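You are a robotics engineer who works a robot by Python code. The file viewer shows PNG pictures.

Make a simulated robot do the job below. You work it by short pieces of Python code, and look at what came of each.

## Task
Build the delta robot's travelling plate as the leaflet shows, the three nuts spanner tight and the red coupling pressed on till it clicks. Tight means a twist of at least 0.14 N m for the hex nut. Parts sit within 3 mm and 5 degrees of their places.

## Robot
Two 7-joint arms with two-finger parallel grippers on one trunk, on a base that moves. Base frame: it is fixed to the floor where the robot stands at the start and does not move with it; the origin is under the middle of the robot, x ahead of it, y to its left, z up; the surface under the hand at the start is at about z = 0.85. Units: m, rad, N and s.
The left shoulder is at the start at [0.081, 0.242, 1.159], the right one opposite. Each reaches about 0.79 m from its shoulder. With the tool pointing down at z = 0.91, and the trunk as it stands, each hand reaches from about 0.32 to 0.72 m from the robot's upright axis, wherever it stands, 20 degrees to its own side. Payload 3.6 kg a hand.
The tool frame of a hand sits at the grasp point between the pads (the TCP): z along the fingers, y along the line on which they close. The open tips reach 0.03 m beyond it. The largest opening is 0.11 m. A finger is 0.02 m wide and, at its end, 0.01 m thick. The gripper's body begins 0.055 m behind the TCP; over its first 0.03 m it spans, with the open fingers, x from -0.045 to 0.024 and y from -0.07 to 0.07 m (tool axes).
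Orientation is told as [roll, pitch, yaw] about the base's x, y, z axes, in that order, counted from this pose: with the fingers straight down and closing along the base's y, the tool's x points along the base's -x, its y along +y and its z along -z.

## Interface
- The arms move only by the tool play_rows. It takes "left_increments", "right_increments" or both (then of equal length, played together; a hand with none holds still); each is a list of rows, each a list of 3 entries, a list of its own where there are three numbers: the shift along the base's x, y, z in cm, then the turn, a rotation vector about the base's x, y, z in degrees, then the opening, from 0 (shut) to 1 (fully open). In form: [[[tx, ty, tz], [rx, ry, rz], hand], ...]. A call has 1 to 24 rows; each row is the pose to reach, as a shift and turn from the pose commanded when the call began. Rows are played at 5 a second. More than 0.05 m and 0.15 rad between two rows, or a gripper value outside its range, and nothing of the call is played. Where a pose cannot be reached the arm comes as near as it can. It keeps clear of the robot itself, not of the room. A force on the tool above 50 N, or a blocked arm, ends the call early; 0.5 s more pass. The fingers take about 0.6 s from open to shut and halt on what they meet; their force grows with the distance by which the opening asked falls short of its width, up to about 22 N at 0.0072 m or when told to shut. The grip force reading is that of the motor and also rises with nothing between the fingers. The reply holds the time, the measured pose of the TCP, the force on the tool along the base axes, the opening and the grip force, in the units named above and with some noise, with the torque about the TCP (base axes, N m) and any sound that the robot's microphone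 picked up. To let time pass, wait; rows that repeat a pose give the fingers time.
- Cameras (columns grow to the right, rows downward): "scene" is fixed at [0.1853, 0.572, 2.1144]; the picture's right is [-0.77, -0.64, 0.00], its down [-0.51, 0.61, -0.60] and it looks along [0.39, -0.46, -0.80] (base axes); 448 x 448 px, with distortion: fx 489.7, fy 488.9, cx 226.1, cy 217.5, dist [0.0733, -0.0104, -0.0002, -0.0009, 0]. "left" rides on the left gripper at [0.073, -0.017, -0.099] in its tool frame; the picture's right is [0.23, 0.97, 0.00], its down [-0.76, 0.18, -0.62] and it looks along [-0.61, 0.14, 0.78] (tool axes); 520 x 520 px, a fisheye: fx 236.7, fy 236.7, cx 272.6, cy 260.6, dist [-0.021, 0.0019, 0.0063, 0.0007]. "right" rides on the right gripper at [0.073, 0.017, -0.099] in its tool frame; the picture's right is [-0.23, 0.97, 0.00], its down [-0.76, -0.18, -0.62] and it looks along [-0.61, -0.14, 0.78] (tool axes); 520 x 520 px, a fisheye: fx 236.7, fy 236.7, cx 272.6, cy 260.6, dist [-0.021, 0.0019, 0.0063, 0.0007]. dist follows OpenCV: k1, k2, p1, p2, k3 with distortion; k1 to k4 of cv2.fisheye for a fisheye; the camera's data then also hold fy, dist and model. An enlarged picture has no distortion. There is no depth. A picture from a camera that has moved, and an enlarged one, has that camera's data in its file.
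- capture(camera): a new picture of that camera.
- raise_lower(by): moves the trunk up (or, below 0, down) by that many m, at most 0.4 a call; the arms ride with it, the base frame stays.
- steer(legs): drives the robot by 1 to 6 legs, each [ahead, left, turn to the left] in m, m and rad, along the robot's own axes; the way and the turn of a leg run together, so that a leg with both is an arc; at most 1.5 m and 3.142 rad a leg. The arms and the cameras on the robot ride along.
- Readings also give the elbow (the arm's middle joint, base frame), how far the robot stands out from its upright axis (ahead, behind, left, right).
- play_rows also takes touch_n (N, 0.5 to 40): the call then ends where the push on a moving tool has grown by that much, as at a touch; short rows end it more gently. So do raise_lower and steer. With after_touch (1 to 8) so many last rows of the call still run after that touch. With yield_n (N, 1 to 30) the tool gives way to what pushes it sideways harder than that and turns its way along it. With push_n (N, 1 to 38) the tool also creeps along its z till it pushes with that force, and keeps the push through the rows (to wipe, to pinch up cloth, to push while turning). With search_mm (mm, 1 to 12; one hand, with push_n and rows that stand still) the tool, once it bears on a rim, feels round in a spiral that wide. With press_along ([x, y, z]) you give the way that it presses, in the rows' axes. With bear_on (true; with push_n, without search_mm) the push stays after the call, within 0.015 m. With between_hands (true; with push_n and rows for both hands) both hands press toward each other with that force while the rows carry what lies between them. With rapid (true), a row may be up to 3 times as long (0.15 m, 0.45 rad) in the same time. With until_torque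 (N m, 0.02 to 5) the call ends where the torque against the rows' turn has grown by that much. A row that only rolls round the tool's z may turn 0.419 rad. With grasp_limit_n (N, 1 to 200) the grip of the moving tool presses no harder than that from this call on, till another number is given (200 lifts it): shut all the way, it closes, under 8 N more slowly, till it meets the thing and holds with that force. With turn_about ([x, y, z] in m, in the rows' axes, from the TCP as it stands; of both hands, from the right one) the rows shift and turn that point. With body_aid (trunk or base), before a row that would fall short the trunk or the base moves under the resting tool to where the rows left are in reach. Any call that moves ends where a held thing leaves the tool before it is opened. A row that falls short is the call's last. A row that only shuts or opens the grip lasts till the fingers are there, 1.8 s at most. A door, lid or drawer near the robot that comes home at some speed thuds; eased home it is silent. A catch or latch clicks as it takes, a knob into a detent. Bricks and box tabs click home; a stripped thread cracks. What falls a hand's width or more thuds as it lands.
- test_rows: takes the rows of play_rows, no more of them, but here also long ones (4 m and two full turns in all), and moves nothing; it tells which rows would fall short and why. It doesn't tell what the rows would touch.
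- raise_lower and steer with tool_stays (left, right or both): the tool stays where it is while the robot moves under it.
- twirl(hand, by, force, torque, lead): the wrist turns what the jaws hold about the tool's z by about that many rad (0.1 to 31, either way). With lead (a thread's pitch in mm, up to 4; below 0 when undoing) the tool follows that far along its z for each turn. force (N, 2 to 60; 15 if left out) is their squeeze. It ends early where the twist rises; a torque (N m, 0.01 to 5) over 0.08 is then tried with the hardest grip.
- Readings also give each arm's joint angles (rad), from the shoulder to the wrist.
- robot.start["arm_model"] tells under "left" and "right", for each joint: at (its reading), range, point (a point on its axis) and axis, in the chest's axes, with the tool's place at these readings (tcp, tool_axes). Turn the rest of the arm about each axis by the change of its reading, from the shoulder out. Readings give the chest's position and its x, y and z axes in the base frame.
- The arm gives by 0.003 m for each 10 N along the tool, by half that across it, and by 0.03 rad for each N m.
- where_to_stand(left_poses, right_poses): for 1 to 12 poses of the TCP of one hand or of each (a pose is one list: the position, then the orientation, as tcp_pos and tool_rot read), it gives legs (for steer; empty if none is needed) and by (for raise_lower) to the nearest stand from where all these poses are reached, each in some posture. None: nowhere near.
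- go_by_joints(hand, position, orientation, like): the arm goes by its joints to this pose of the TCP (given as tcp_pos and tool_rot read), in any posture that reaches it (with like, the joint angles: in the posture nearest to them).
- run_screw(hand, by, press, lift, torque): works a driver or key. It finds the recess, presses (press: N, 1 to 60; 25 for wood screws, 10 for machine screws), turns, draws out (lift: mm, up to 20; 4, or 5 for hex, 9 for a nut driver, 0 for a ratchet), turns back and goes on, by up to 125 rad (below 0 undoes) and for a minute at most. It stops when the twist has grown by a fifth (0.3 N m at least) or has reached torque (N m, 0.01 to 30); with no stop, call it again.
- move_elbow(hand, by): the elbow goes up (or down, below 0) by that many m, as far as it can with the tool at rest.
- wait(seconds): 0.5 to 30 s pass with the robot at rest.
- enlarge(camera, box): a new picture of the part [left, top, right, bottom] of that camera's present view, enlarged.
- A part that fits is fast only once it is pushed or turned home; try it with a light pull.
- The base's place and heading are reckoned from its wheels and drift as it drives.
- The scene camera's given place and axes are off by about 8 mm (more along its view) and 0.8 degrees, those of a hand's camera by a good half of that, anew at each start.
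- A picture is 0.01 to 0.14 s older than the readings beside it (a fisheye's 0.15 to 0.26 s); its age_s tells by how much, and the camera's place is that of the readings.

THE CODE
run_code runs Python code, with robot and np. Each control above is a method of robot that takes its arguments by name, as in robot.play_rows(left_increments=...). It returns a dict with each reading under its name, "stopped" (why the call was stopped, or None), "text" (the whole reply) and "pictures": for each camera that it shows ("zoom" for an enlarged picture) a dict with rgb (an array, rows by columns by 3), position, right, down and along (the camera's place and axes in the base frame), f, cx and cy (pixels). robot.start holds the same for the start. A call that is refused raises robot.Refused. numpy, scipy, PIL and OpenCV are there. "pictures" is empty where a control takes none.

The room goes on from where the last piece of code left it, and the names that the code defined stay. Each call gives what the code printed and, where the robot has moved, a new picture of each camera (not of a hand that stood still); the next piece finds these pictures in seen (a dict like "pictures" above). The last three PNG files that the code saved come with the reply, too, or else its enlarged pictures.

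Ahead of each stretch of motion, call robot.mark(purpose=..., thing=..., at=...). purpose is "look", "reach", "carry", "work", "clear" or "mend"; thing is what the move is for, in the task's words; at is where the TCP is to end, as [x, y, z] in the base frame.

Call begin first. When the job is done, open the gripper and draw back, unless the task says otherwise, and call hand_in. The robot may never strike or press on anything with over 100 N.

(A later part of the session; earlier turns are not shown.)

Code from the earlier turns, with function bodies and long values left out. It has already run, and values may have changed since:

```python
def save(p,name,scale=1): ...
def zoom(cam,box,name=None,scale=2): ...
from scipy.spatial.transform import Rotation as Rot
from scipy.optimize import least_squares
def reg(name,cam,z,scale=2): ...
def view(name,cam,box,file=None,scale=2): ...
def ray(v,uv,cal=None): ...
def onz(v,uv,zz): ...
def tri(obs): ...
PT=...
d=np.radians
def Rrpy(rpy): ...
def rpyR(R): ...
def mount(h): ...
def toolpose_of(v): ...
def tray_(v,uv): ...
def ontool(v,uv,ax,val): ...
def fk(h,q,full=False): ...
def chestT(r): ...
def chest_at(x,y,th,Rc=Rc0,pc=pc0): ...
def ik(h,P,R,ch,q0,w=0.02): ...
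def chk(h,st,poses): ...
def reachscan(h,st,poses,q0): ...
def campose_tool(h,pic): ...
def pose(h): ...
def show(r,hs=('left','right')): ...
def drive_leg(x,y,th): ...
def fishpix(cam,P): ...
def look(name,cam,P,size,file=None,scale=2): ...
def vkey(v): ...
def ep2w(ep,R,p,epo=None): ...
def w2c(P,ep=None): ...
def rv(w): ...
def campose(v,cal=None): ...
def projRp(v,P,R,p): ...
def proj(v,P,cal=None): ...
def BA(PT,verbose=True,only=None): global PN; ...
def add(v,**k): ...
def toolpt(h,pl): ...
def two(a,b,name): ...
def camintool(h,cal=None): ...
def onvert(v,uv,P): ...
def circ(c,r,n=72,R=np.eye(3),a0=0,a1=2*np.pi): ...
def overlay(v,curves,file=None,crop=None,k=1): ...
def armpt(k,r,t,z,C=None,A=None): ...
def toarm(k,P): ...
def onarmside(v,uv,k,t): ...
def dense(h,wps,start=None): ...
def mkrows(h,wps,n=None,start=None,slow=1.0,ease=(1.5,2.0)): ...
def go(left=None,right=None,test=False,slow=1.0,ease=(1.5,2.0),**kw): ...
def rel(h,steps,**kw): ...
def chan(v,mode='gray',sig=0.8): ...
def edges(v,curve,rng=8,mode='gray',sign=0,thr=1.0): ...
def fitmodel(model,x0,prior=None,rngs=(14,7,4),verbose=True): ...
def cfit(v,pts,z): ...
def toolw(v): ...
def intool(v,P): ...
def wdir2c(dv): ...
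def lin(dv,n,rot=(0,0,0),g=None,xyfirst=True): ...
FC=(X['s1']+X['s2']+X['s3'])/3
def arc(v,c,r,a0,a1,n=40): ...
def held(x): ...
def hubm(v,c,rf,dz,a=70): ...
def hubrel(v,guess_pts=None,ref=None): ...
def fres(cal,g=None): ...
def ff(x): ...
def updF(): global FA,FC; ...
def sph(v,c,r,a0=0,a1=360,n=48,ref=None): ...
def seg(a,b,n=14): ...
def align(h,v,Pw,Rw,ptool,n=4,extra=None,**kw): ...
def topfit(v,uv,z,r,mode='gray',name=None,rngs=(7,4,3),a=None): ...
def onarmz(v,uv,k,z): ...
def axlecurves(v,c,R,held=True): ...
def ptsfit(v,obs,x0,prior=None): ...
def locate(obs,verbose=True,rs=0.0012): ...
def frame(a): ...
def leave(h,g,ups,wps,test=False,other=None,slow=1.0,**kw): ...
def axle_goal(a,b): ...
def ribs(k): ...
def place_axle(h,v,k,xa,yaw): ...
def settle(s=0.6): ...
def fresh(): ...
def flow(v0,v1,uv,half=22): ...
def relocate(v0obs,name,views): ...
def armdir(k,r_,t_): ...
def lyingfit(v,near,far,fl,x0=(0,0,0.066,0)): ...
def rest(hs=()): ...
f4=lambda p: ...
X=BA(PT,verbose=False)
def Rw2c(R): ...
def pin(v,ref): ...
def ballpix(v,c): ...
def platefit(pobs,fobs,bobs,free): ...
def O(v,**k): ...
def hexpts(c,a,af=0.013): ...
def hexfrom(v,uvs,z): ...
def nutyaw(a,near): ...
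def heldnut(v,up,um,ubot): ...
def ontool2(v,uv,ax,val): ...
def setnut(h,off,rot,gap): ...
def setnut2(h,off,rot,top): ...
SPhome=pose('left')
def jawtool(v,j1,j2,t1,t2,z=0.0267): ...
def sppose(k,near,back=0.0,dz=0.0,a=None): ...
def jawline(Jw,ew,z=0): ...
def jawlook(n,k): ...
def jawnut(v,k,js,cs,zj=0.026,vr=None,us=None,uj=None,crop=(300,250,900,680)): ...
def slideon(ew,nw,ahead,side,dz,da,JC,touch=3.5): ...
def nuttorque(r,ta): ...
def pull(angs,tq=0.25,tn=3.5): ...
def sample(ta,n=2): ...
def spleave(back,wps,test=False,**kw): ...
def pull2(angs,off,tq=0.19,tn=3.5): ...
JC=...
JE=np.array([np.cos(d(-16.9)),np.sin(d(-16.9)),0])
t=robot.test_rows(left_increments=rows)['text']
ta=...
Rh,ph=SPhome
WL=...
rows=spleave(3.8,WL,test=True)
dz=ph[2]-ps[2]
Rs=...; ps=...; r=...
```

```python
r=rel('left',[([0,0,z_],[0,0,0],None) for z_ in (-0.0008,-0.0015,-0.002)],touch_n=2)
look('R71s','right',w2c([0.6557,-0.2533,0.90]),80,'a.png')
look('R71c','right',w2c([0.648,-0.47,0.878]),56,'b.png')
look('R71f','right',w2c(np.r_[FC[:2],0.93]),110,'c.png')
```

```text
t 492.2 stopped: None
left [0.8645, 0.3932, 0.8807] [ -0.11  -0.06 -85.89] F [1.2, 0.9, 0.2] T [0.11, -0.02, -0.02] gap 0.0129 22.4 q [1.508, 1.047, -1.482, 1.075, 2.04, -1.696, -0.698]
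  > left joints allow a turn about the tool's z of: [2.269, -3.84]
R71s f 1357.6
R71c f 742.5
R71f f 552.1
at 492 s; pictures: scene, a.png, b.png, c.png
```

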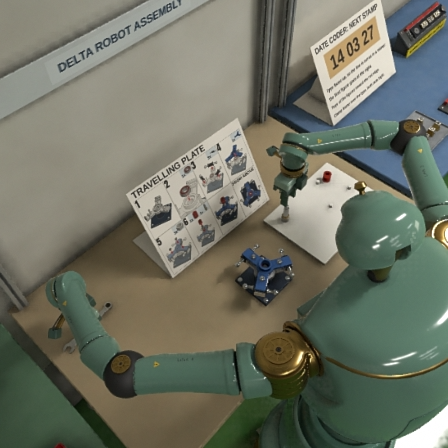

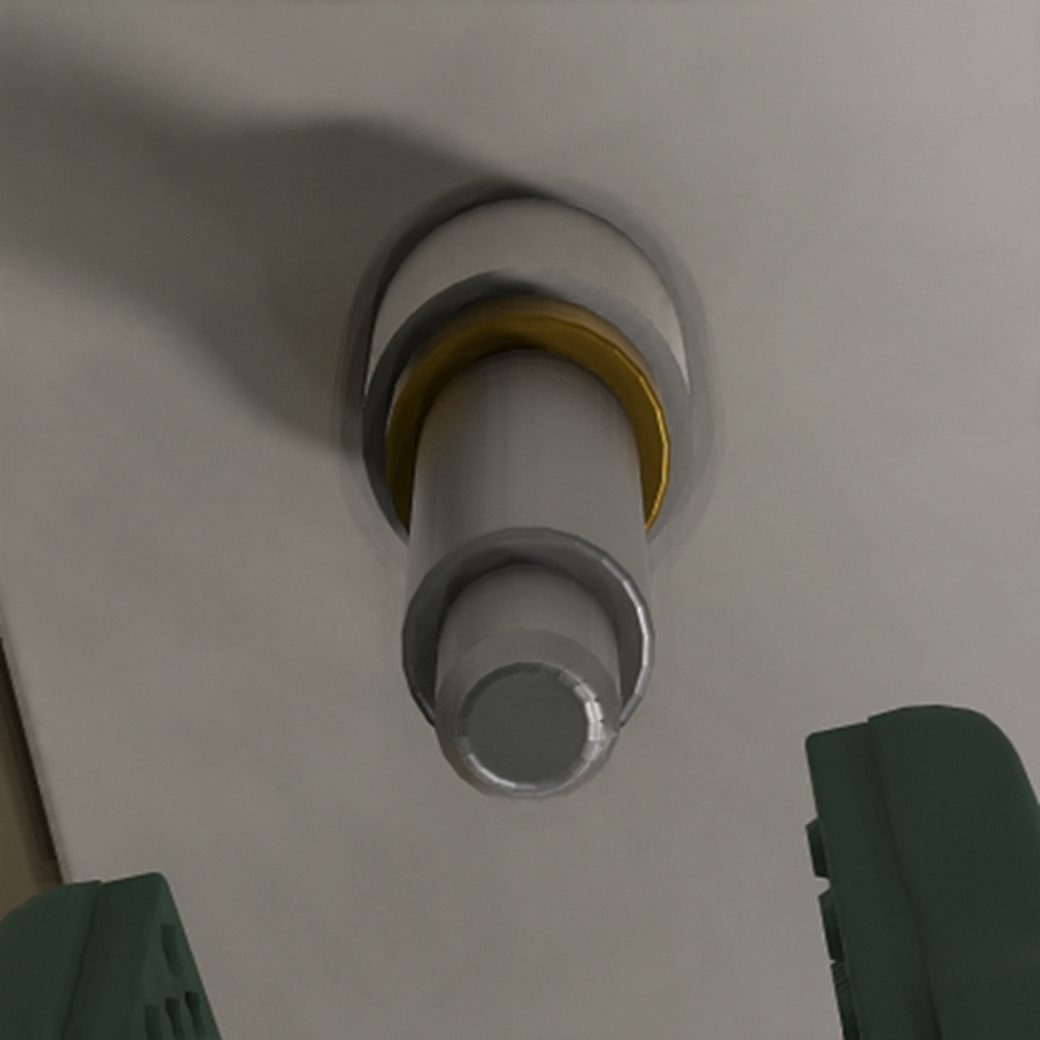

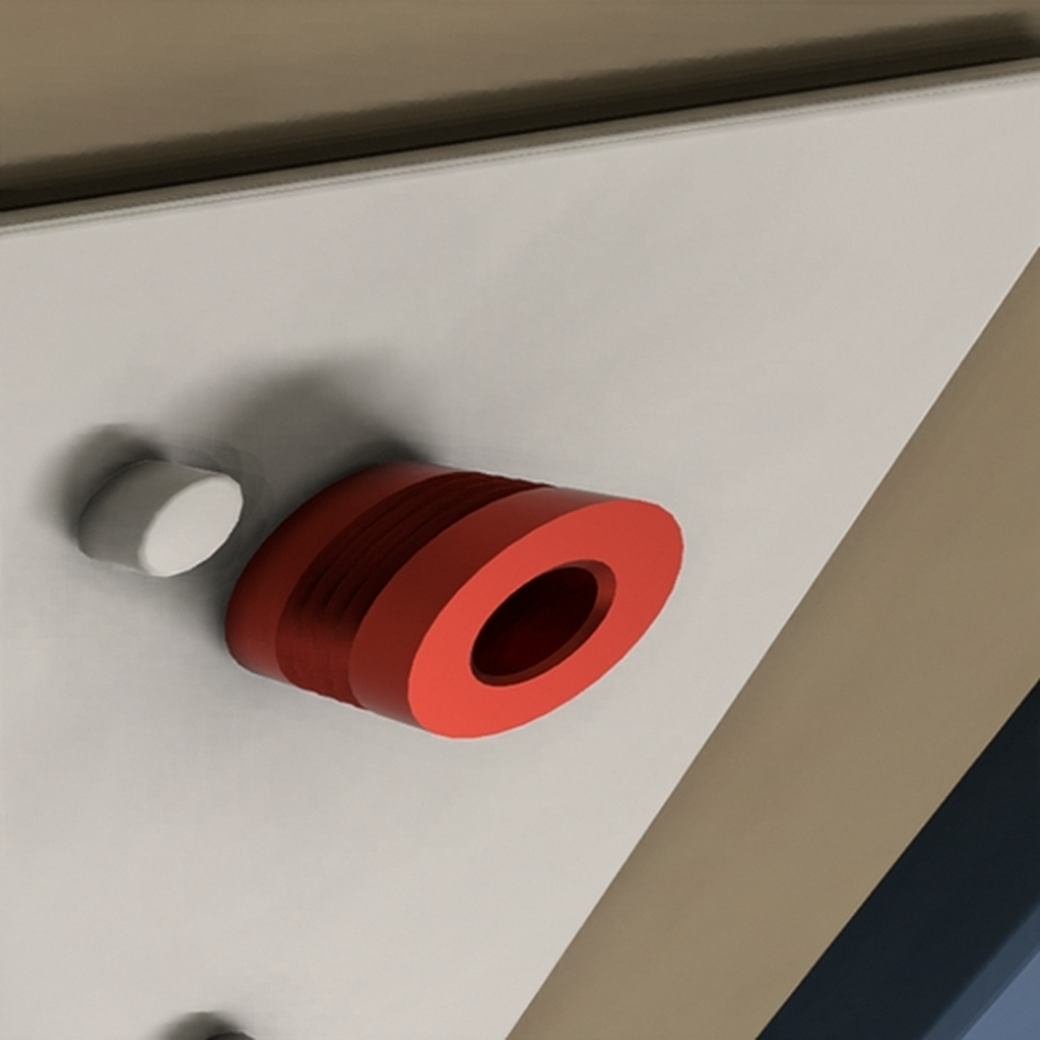

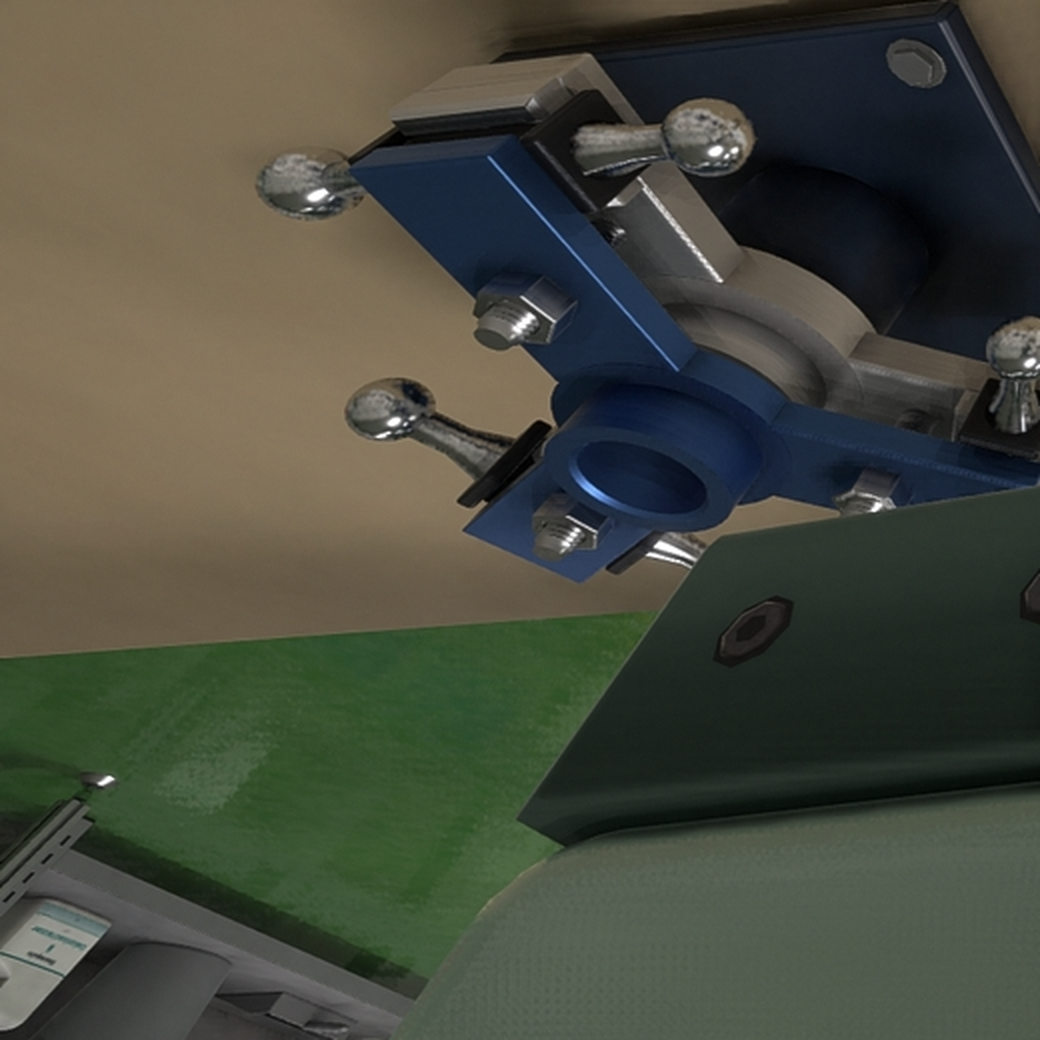

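```python
T=tri([('R71s',(528,727)),('R42s',(565,880))]); print('top',T, PT['shaft'])
add('R71s',shaft=(528,727)); 
print(tri(PT['shaft']))
v='R71s'
def ring_on_axis(v,c,uvs):
    f=lambda x:[np.hypot(*(onz(v,u,x[0])[:2]-c[:2]))-x[1] for u in uvs]
    s=least_squares(f,[0.9,0.008],x_scale=0.001); return np.round(s.x,4),np.round(s.fun*1000,2)
c=onz(v,(528,727),T[2]); print(c)
for nm,uvs in dict(topflat=[(468,727),(528,669),(588,727),(528,785)],spigtop=[(437,718),(470,647),(528,630),(585,645),(621,715)],spigbase=[(440,630),(480,575),(528,561),(580,577),(615,630)],shoulder=[(402,640),(430,570),(528,527),(620,570),(655,640)],bodybase=[(415,450),(450,380),(528,349),(600,378),(640,450)],coltop=[(386,450),(415,368),(528,306),(635,362),(671,450)],holdtop=[(362,430),(400,330),(528,268),(650,325),(693,425)],holdbase=[(372,340),(420,243),(528,196),(630,240),(682,340)]).items():
    print(nm,*ring_on_axis(v,c,uvs))
```

```text
top [ 0.6561 -0.2531  0.9323] [('St', (203, 417)), ('R0', (866, 741)), ('R3n', (446, 997)), ('R16n', (911, 76)), ('L28f', (281, 936))]
[ 0.6557 -0.2531  0.93  ]
[ 0.6558 -0.2535  0.9323]
topflat [0.9324 0.0038] [-0.07  0.07 -0.07  0.07]
spigtop [0.9308 0.0059] [-0.07  0.03 -0.1   0.09  0.05]
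spigbase [0.8909 0.0096] [ 3.6  -1.79 -3.82 -1.53  3.53]
shoulder [0.9209 0.0084] [-0.01  0.11  0.07 -0.21  0.04]
bodybase [0.8865 0.0086] [ 0.09  0.08  0.07 -0.17 -0.07]
coltop [0.8843 0.0109] [ 0.07 -0.09  0.22 -0.25  0.05]
holdtop [0.8813 0.0128] [ 0.1   0.03  0.08 -0.15 -0.06]
holdbase [0.8628 0.0129] [ 0.17  0.02  0.16 -0.23 -0.12]
at 492 s; pictures: none, as the robot has not moved
```

```python
robot.mark(purpose='clear',thing='spanner',at=[0.60,0.245,1.03])
WL=[([0.84,0.38,0.96],[0,0,-79],0.28),([0.72,0.31,1.015],[0,0,-52],0.28),([0.60,0.245,1.03],[0,0,-26],0.28)]
leave('left',0.24,[0.006,0.022],WL)
rest(('left','right'))
look('S72','scene',[0.862,0.385,0.853],64,'b.png')
look('R72s','right',w2c([0.6557,-0.2533,0.90]),80,'a.png')
look('L72f','left',w2c(np.r_[FC[:2],0.94]),90,'c.png')
```

```text
t 495.7 stopped: None
left [0.5995, 0.2441, 1.0293] [  0.11  -0.23 -25.9 ] F [0.9, 0.3, 0.8] T [0.01, 0.02, -0.02] gap 0.0306 0.1 q [1.976, 1.395, -1.552, 2.454, 2.498, -2.094, 1.59]
  > left joints allow a turn about the tool's z of: [4.712, -1.396]
t 496.2 stopped: None
left [0.5997, 0.2441, 1.0293] [  0.    -0.11 -25.9 ] F [-0.4, -0.2, -0.8] T [-0.02, -0.03, 0.01] gap 0.0306 0.0 q [1.976, 1.395, -1.552, 2.45, 2.499, -2.094, 1.588]
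right [0.6637, -0.2476, 0.9906] [  -0.23   -0.23 -177.1 ] F [-0.3, 0.6, 0.7] T [-0.01, 0.0, 0.01] gap 0.0334 0.0 q [1.937, 0.59, -1.763, 1.696, -1.963, 1.772, 0.225]
S72 f 3449.7
R72s f 1357.6
L72f f 459.0
at 496 s; pictures: scene, left, b.png, a.png, c.png
```

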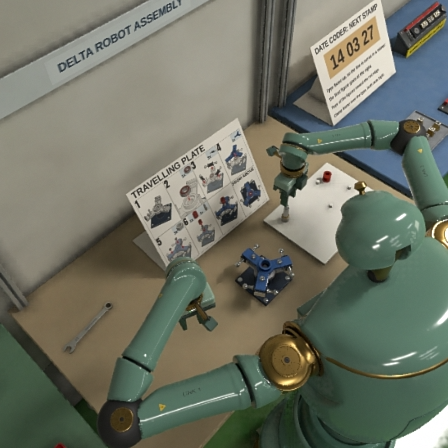

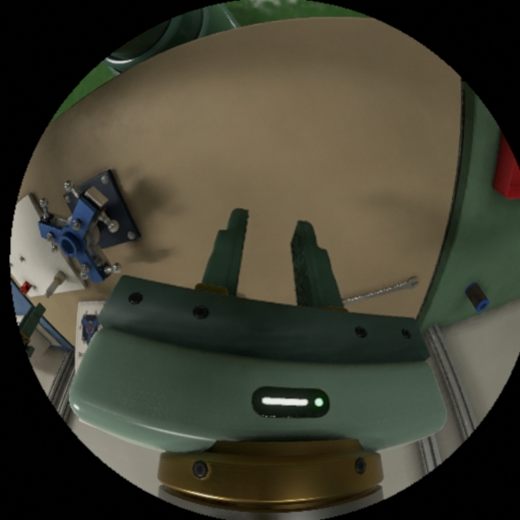

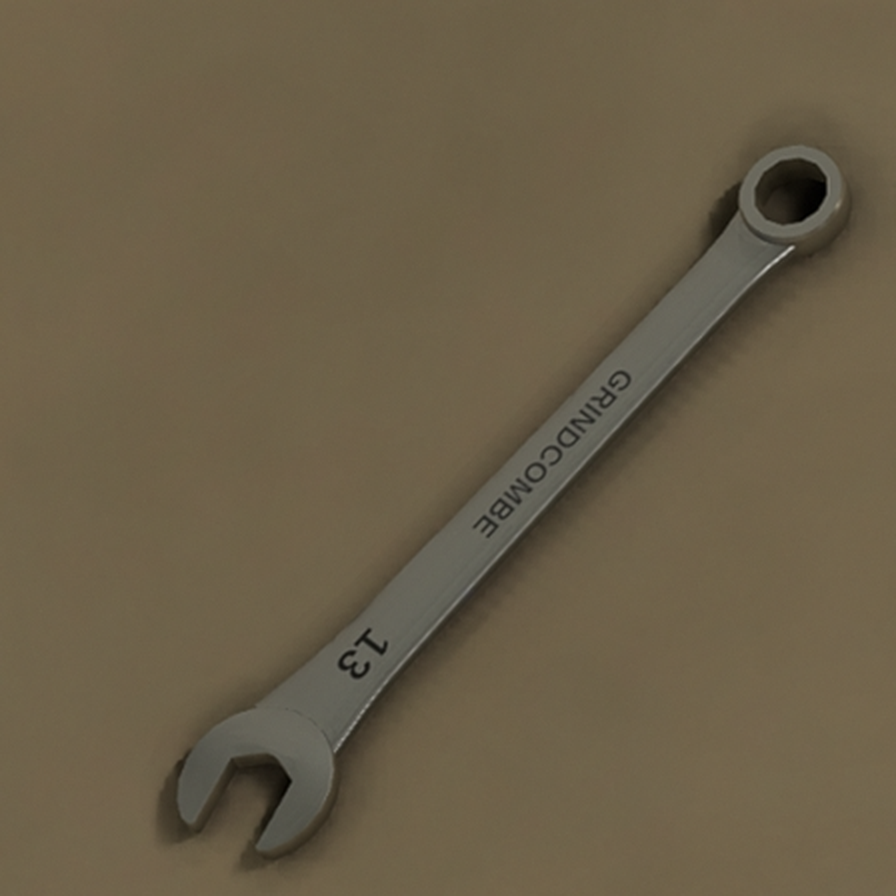

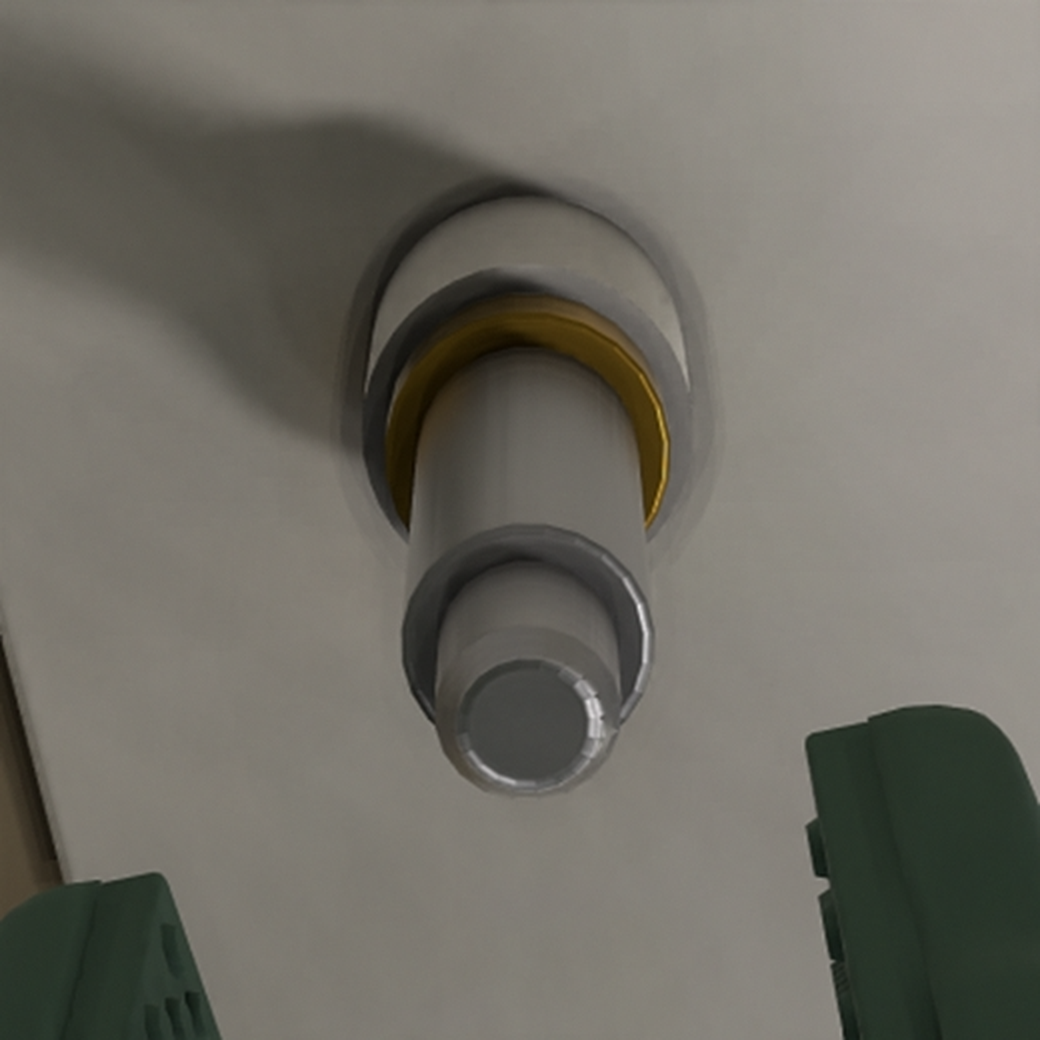

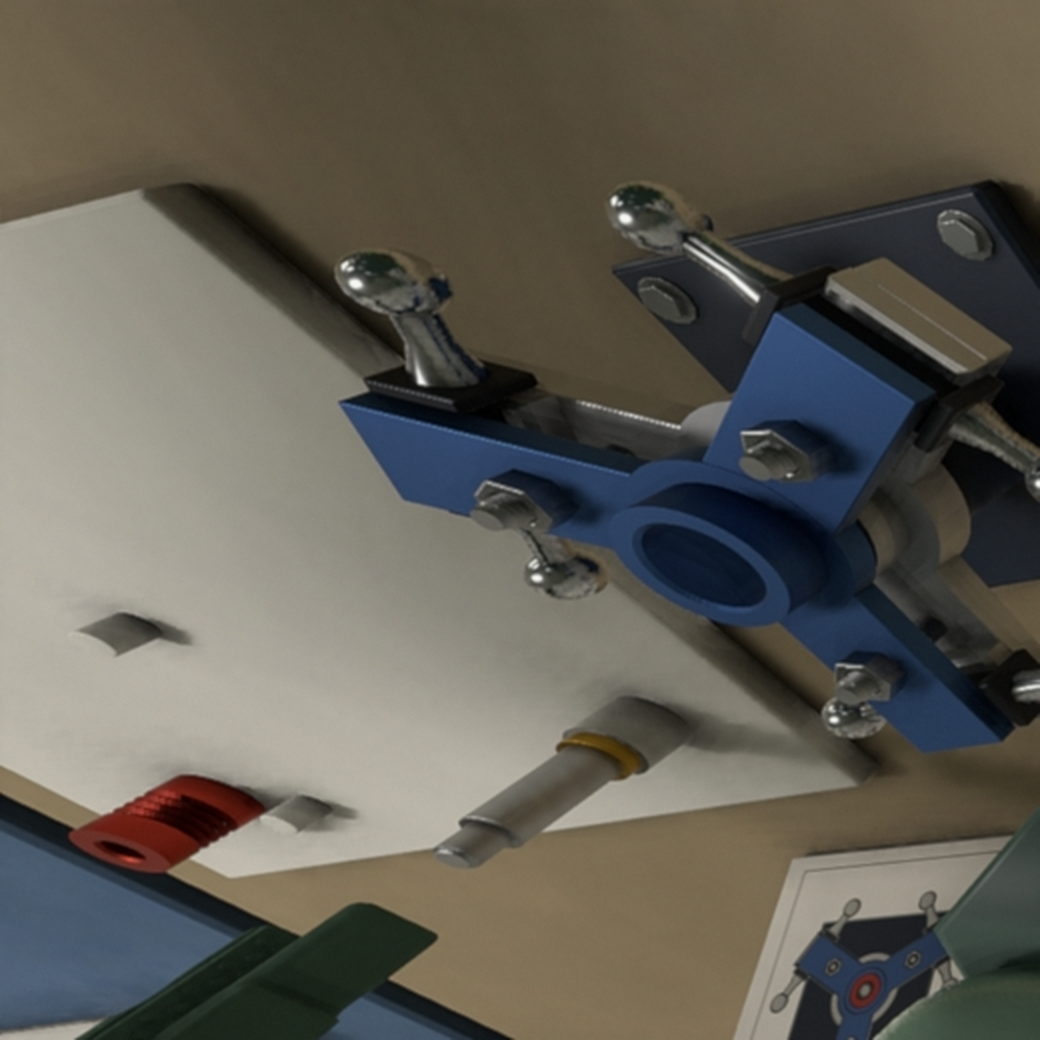

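```python
v='R72s'
for zt in (0.930,0.931):
    c=onz(v,(528,724),zt); print(c)
    for nm,uvs in dict(shoulder=[(402,637),(430,567),(528,524),(620,567),(655,637)],coltop=[(386,448),(415,366),(528,304),(635,360),(671,448)],holdtop=[(362,428),(400,328),(528,266),(650,323),(693,423)],holdbase=[(372,338),(420,241),(528,194),(630,238),(682,338)]).items():
        print(nm,*ring_on_axis(v,c,uvs))
c=onz(v,(528,724),0.930)
dv,rot=align('right',v,np.r_[c[:2],0.9025],Rrpy(d([0,0,182.4])),[0,0,0.031])
print(np.linalg.norm(c[:2]-X['shaft'][:2]))
```

```text
[ 0.6548 -0.2533  0.93  ]
shoulder [0.9184 0.0085] [-0.    0.11  0.07 -0.21  0.04]
coltop [0.8815 0.011 ] [ 0.07 -0.09  0.22 -0.25  0.05]
holdtop [0.8784 0.013 ] [ 0.1   0.04  0.08 -0.15 -0.07]
holdbase [0.8596 0.0131] [ 0.18  0.03  0.16 -0.24 -0.13]
[ 0.6553 -0.2534  0.931 ]
shoulder [0.9195 0.0085] [-0.    0.11  0.07 -0.21  0.03]
coltop [0.8828 0.011 ] [ 0.07 -0.09  0.22 -0.25  0.05]
holdtop [0.8797 0.0129] [ 0.1   0.04  0.08 -0.15 -0.07]
holdbase [0.861 0.013] [ 0.18  0.03  0.16 -0.24 -0.13]
shift [-0.0003 -0.0003 -0.0571] turn [-0.2911 -0.2483  0.0118]
0.0008580844070393479
at 496 s; pictures: none, as the robot has not moved
```

```python
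Rs,ps=pose('right'); robot.mark(purpose='reach',thing='shaft',at=[float(x) for x in ps+dv])
st=lin(dv,6,rot); st=[(s_,w_,0.3 if i<3 else 0.24) for i,(s_,w_,g) in enumerate(st)]
r=rel('right',st+[(dv,rot,None),(dv,rot,0.0)])
look('R73s','right',w2c([0.6557,-0.2533,0.90]),100,'a.png')
look('L73s','left',w2c([0.6557,-0.2533,0.90]),40,'b.png')
```

```text
t 498.1 stopped: None
right [0.663, -0.2473, 0.9336] [   0.11    0.   -177.04] F [0.1, 0.0, 0.3] T [0.0, 0.01, 0.02] gap 0.0164 21.3 q [1.826, 0.585, -1.791, 1.7, -2.03, 1.667, 0.291]
  > right joints allow a turn about the tool's z of: [3.142, -3.316]
R73s f 1151.6
L73s f 938.9
at 498 s; pictures: scene, right, a.png, b.png
```

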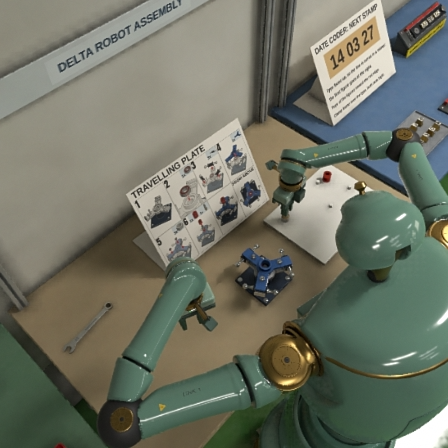

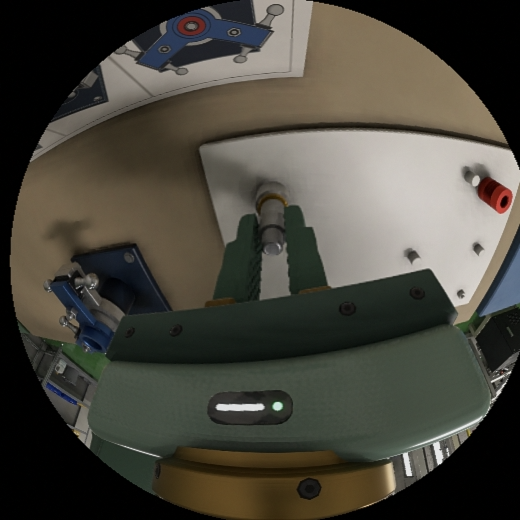

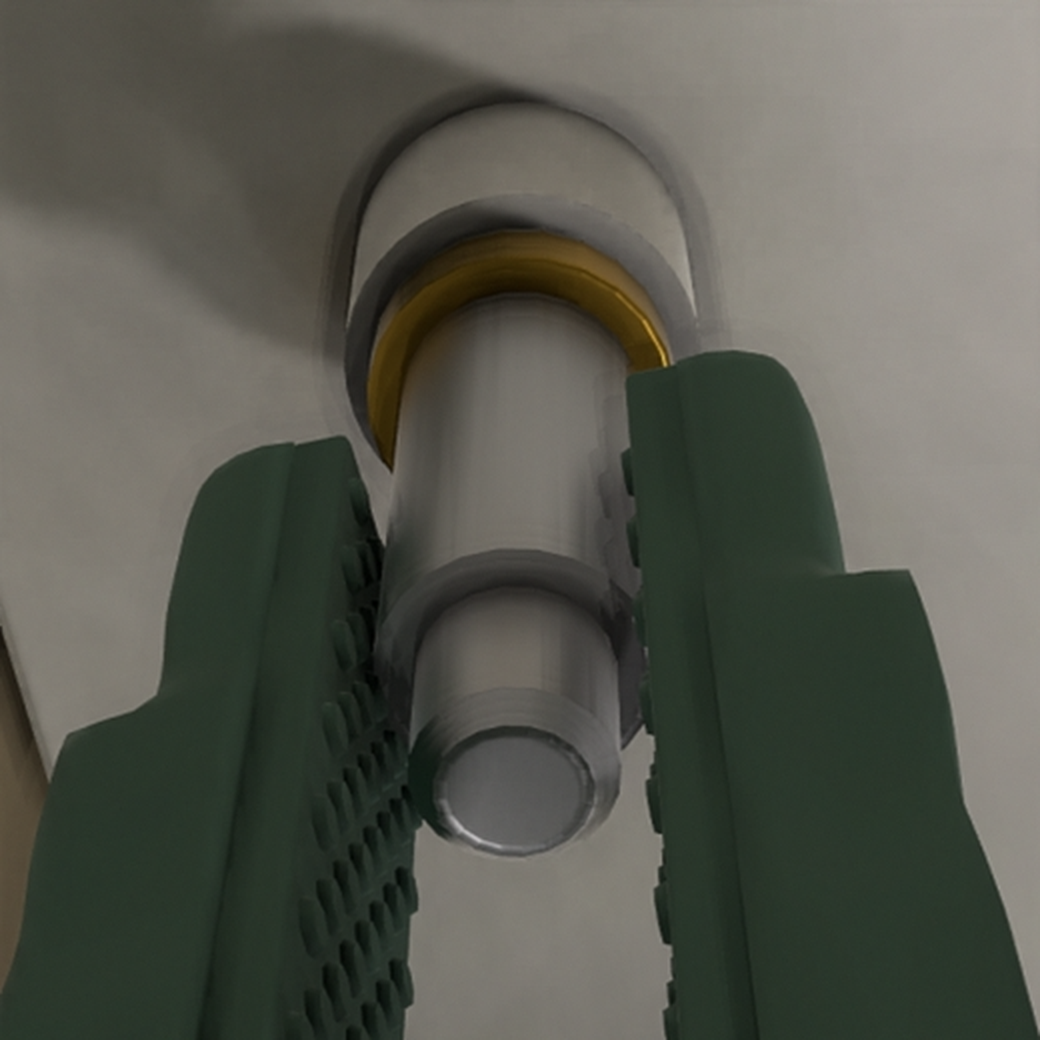

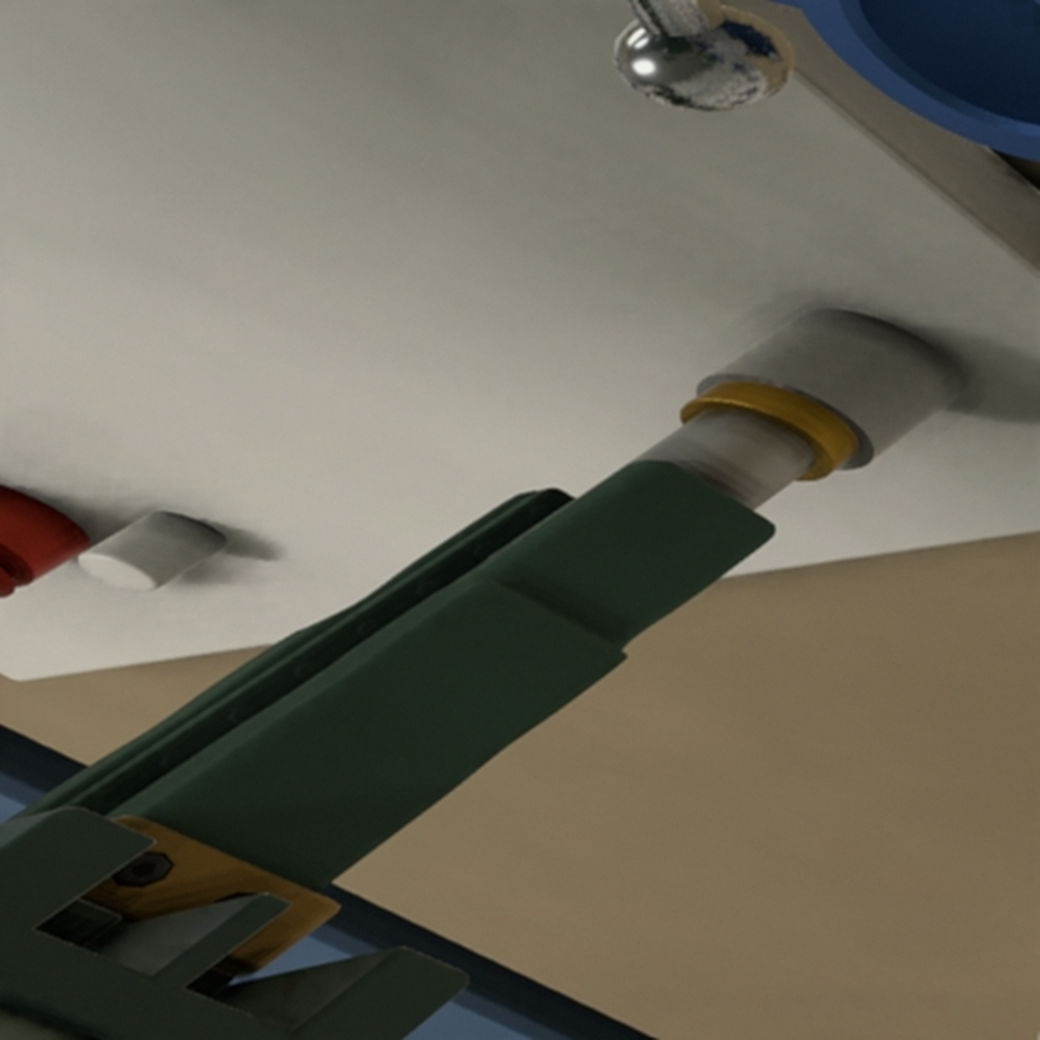

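```python
Pf=w2c(np.r_[FC[:2],0]); print(Pf)
robot.mark(purpose='carry',thing='shaft',at=[float(Pf[0]),float(Pf[1]),0.978])
W=[([0.66,-0.235,1.005],[0,0,183],None),([0.63,-0.15,1.035],[0,0,183],None),([Pf[0]+0.008,Pf[1]-0.025,1.036],[0,0,183],None),([Pf[0],Pf[1],1.026],[0,0,183],None)]
r=leave('right',0.0,[0.003,0.011,0.022,0.04],W)
rest(('right',))
Rs,ps=pose('right')
look('R74s','right',ps+[0,0,-0.045],130,'a.png')
look('R74e','right',ps+[0,0,-0.08],70,'b.png')
look('L74s','left',w2c(np.r_[FC[:2],0.965]),70,'c.png')
```

```text
[ 0.584  -0.0328  0.    ]
t 500.9 stopped: None
right [0.5848, -0.032, 1.0254] [  -0.23    0.06 -177.16] F [-0.1, -0.2, -1.2] T [-0.03, -0.02, 0.03] gap 0.0164 21.7 q [1.955, 0.133, -1.587, 1.834, -1.95, 1.845, 0.805]
  > right joints allow a turn about the tool's z of: [2.618, -3.84]
t 501.4 stopped: None
right [0.5847, -0.0323, 1.0254] [  -0.34   -0.06 -177.16] F [-0.1, -0.3, -1.1] T [-0.04, 0.03, 0.01] gap 0.0164 22.4 q [1.955, 0.134, -1.587, 1.834, -1.95, 1.845, 0.803]
R74s f 846.1
R74e f 1586.5
L74s f 563.7
at 501 s; pictures: scene, right, a.png, b.png, c.png
```

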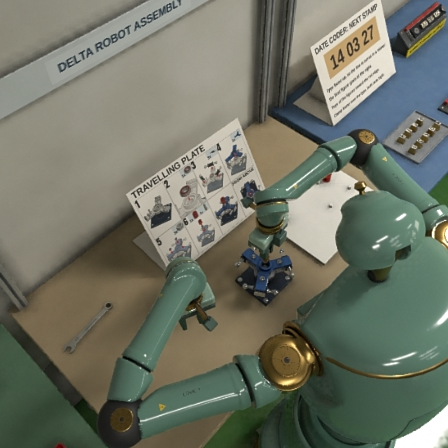

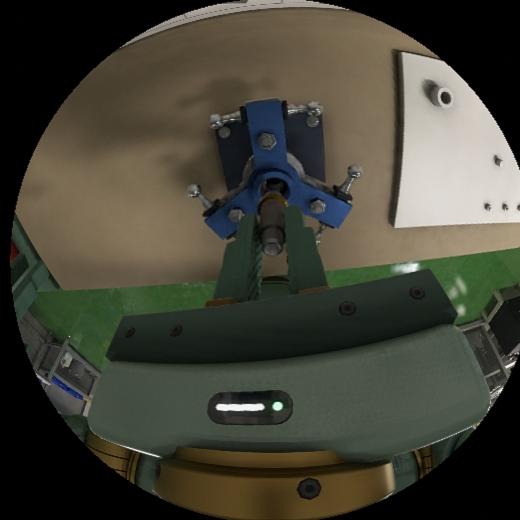

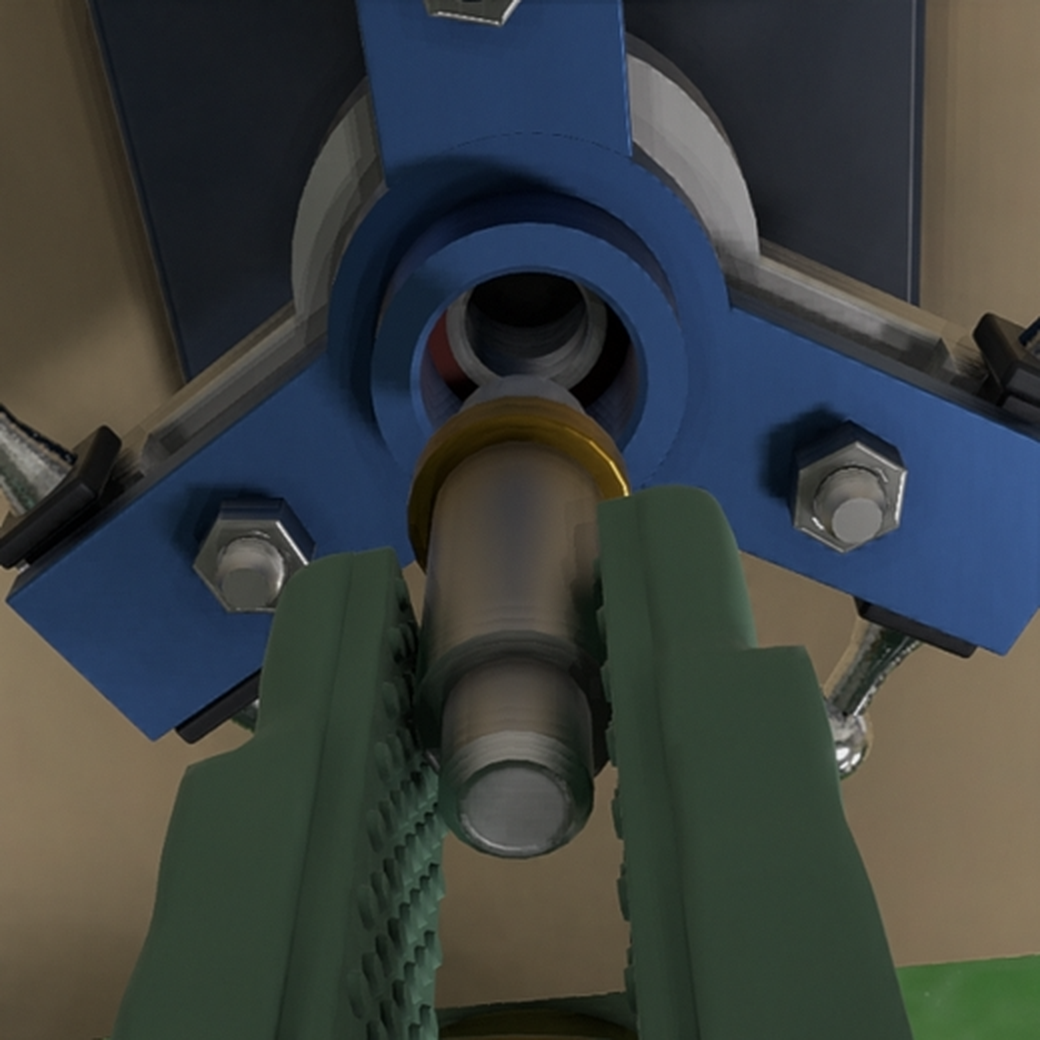

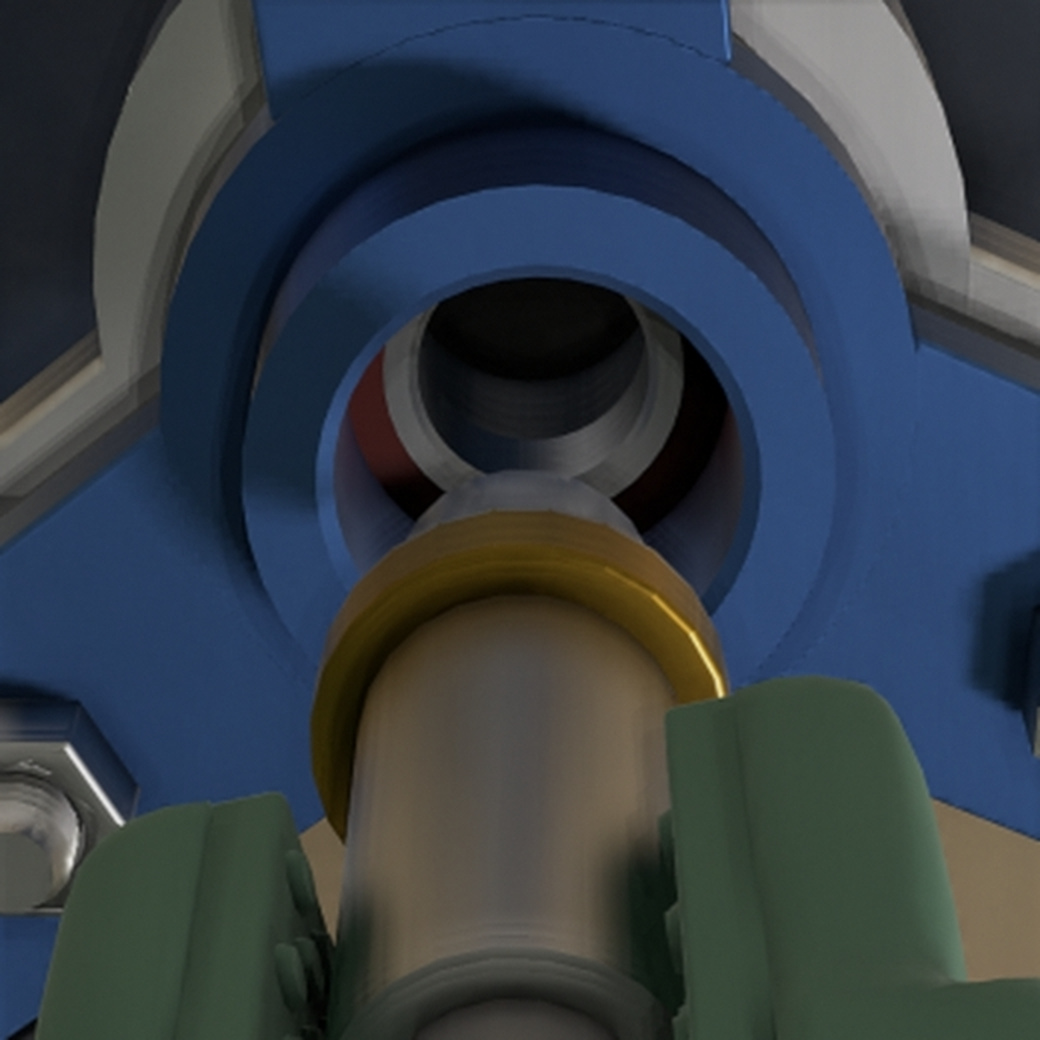

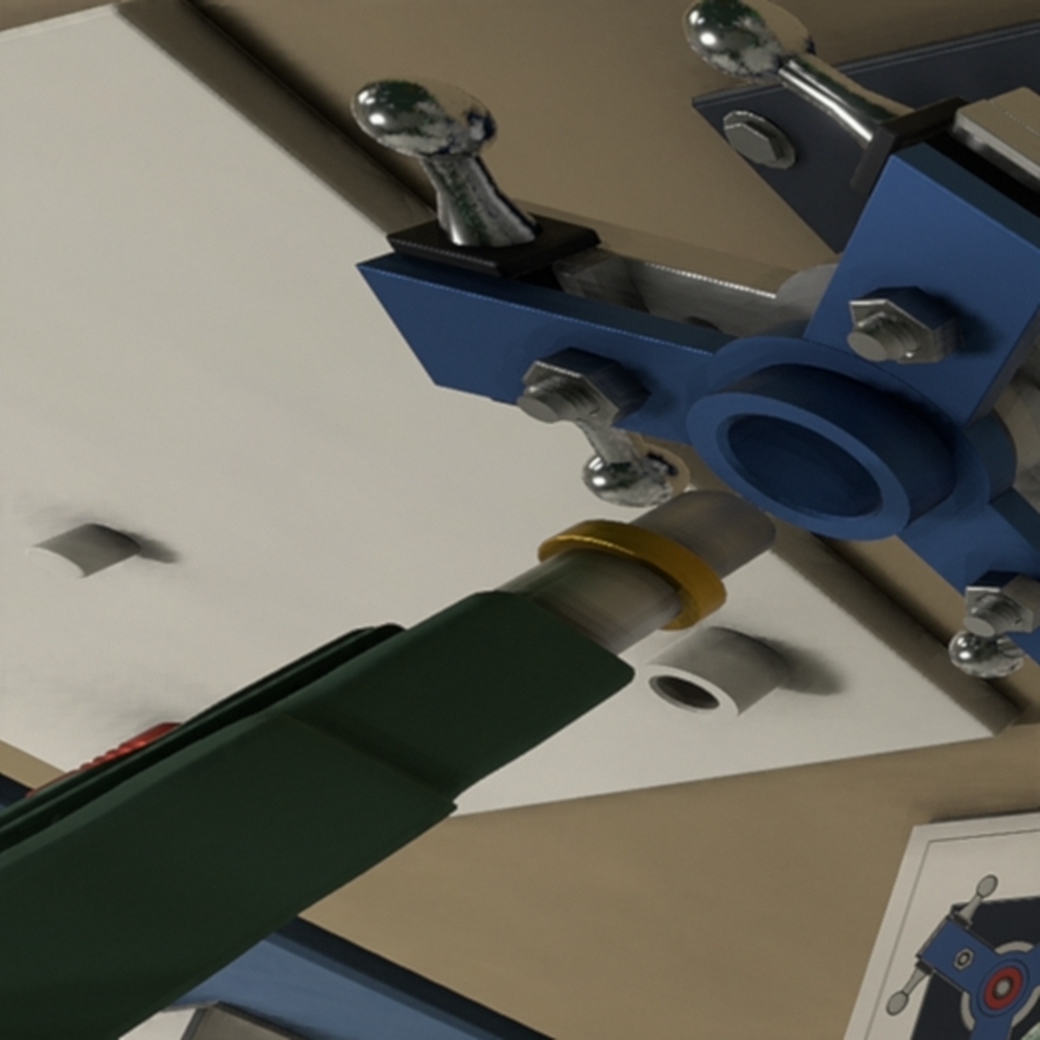

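```python
u3=topfit('R74s',(249,583),0.9415,0.003); u2=topfit('R74s',(856,521),0.9415,0.003)
look('R74b','right',w2c(X['s1']),40,'a.png'); u1=topfit('R74b',tuple(proj('R74b',X['s1'])[0]),0.9415,0.003,rngs=(25,10,4,3))
locate([('R74s',X['s3'],u3),('R74s',X['s2'],u2),('R74b',X['s1'],u1)])
cb,rb=cfit('R74e',[(383,380),(395,437),(430,482),(683,370),(671,432),(627,488)],0.9222); print('bearing',cb,rb,cb-np.r_[FC[:2],0.9222])
cb2,rb2=cfit('R74e',[(418,375),(440,445),(480,472),(600,465),(640,420),(651,360)],0.9222); print('bore',cb2,rb2)
cc,rc=cfit('R74e',[(243,470),(290,310),(400,220),(535,184),(680,225),(790,330),(834,470)],0.941); print('blue',cc,rc)
def tcirc(v,uvs,z):
    P=np.array([ontool2(v,u,2,z) for u in uvs])[:,:2]; A=np.c_[2*P,np.ones(len(P))]; s=np.linalg.lstsq(A,(P**2).sum(1),rcond=None)[0]; return np.r_[s[:2],z],np.sqrt(s[2]+s[0]**2+s[1]**2)
top=ontool2('R74s',(515,808),2,0.0036); print('top',top, ontool2('R73s',(515,794),2,0.0036))
col,rcol=tcirc('R74e',[(311,745),(322,685),(355,625),(430,565),(520,543),(615,570),(685,635),(724,692)],0.0521); print('collar',col,rcol)
Rt,pt=toolw('R74e'); print(pt,np.degrees(rpyR(Rt)))
ax=(col-top)/np.linalg.norm(col-top); end=top+ax*0.0705; E=pt+Rt@end; print('axis',Rt@ax,'end',E,E-cb)
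us=[topfit('L74s',u,0.9415,0.003) for u in ((538,409),(868,347),(982,624))]
locate([('L74s',X[k],u) for k,u in zip(('s2','s3','s1'),us)])
C=pt+Rt@col
overlay('L74s',[circ(C,0.011),circ(C-[0,0,0.003],0.011),circ(E+[0,0,0.002],0.0074),circ(cc,rc)],'b.png',crop=(480,340,960,680),k=2)
overlay('R74e',[circ(C,0.011),circ(E+[0,0,0.002],0.0074),circ(cb,rb),circ(cb,0.0075)],'c.png',crop=(280,250,800,770),k=2)
```

```text
fit [ 0.5586 -0.0008  0.0033] n [36] med res 1.05
fit [ 0.5542 -0.0748  0.0029] n [36] med res 0.18
R74b f 1939.8
fit [ 0.6209 -0.041   0.0036] n [34] med res 1.33
PN [ 0.1  0.5 -0.1] [ 0.04 -0.   -0.16] res [-3.1  0.7 -1.3 -1.1  1.5  0.1]
bearing [ 0.5779 -0.038   0.9222] 0.009833504870140376 [-0.0002 -0.0002  0.    ]
bore [ 0.5782 -0.0382  0.9222] 0.007657459953499488
blue [ 0.5778 -0.0382  0.941 ] 0.01790928983498691
top [-0.001  -0.0006  0.0036] [-0.0012 -0.0005  0.0036]
collar [-0.001  -0.0002  0.0521] 0.010892233313140038
[ 0.5781 -0.0376  1.0259] [  -0.207     0.1155 -177.7601]
axis [ 0.0021 -0.0027 -1.    ] end [ 0.5773 -0.0372  0.9518] [-0.0007  0.0008  0.0296]
fit [ 0.5556 -0.0734  0.0029] n [36] med res 0.23
fit [0.5599 0.0007 0.003 ] n [36] med res 0.21
fit [ 0.6223 -0.0403  0.0029] n [36] med res 0.22
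PN [-1.1  0.2  0.1] [-0.01 -0.   -0.02] res [-0.2  0.2  0.5 -0.  -0.3 -0.2]
at 501 s; pictures: a.png, b.png, c.png
```

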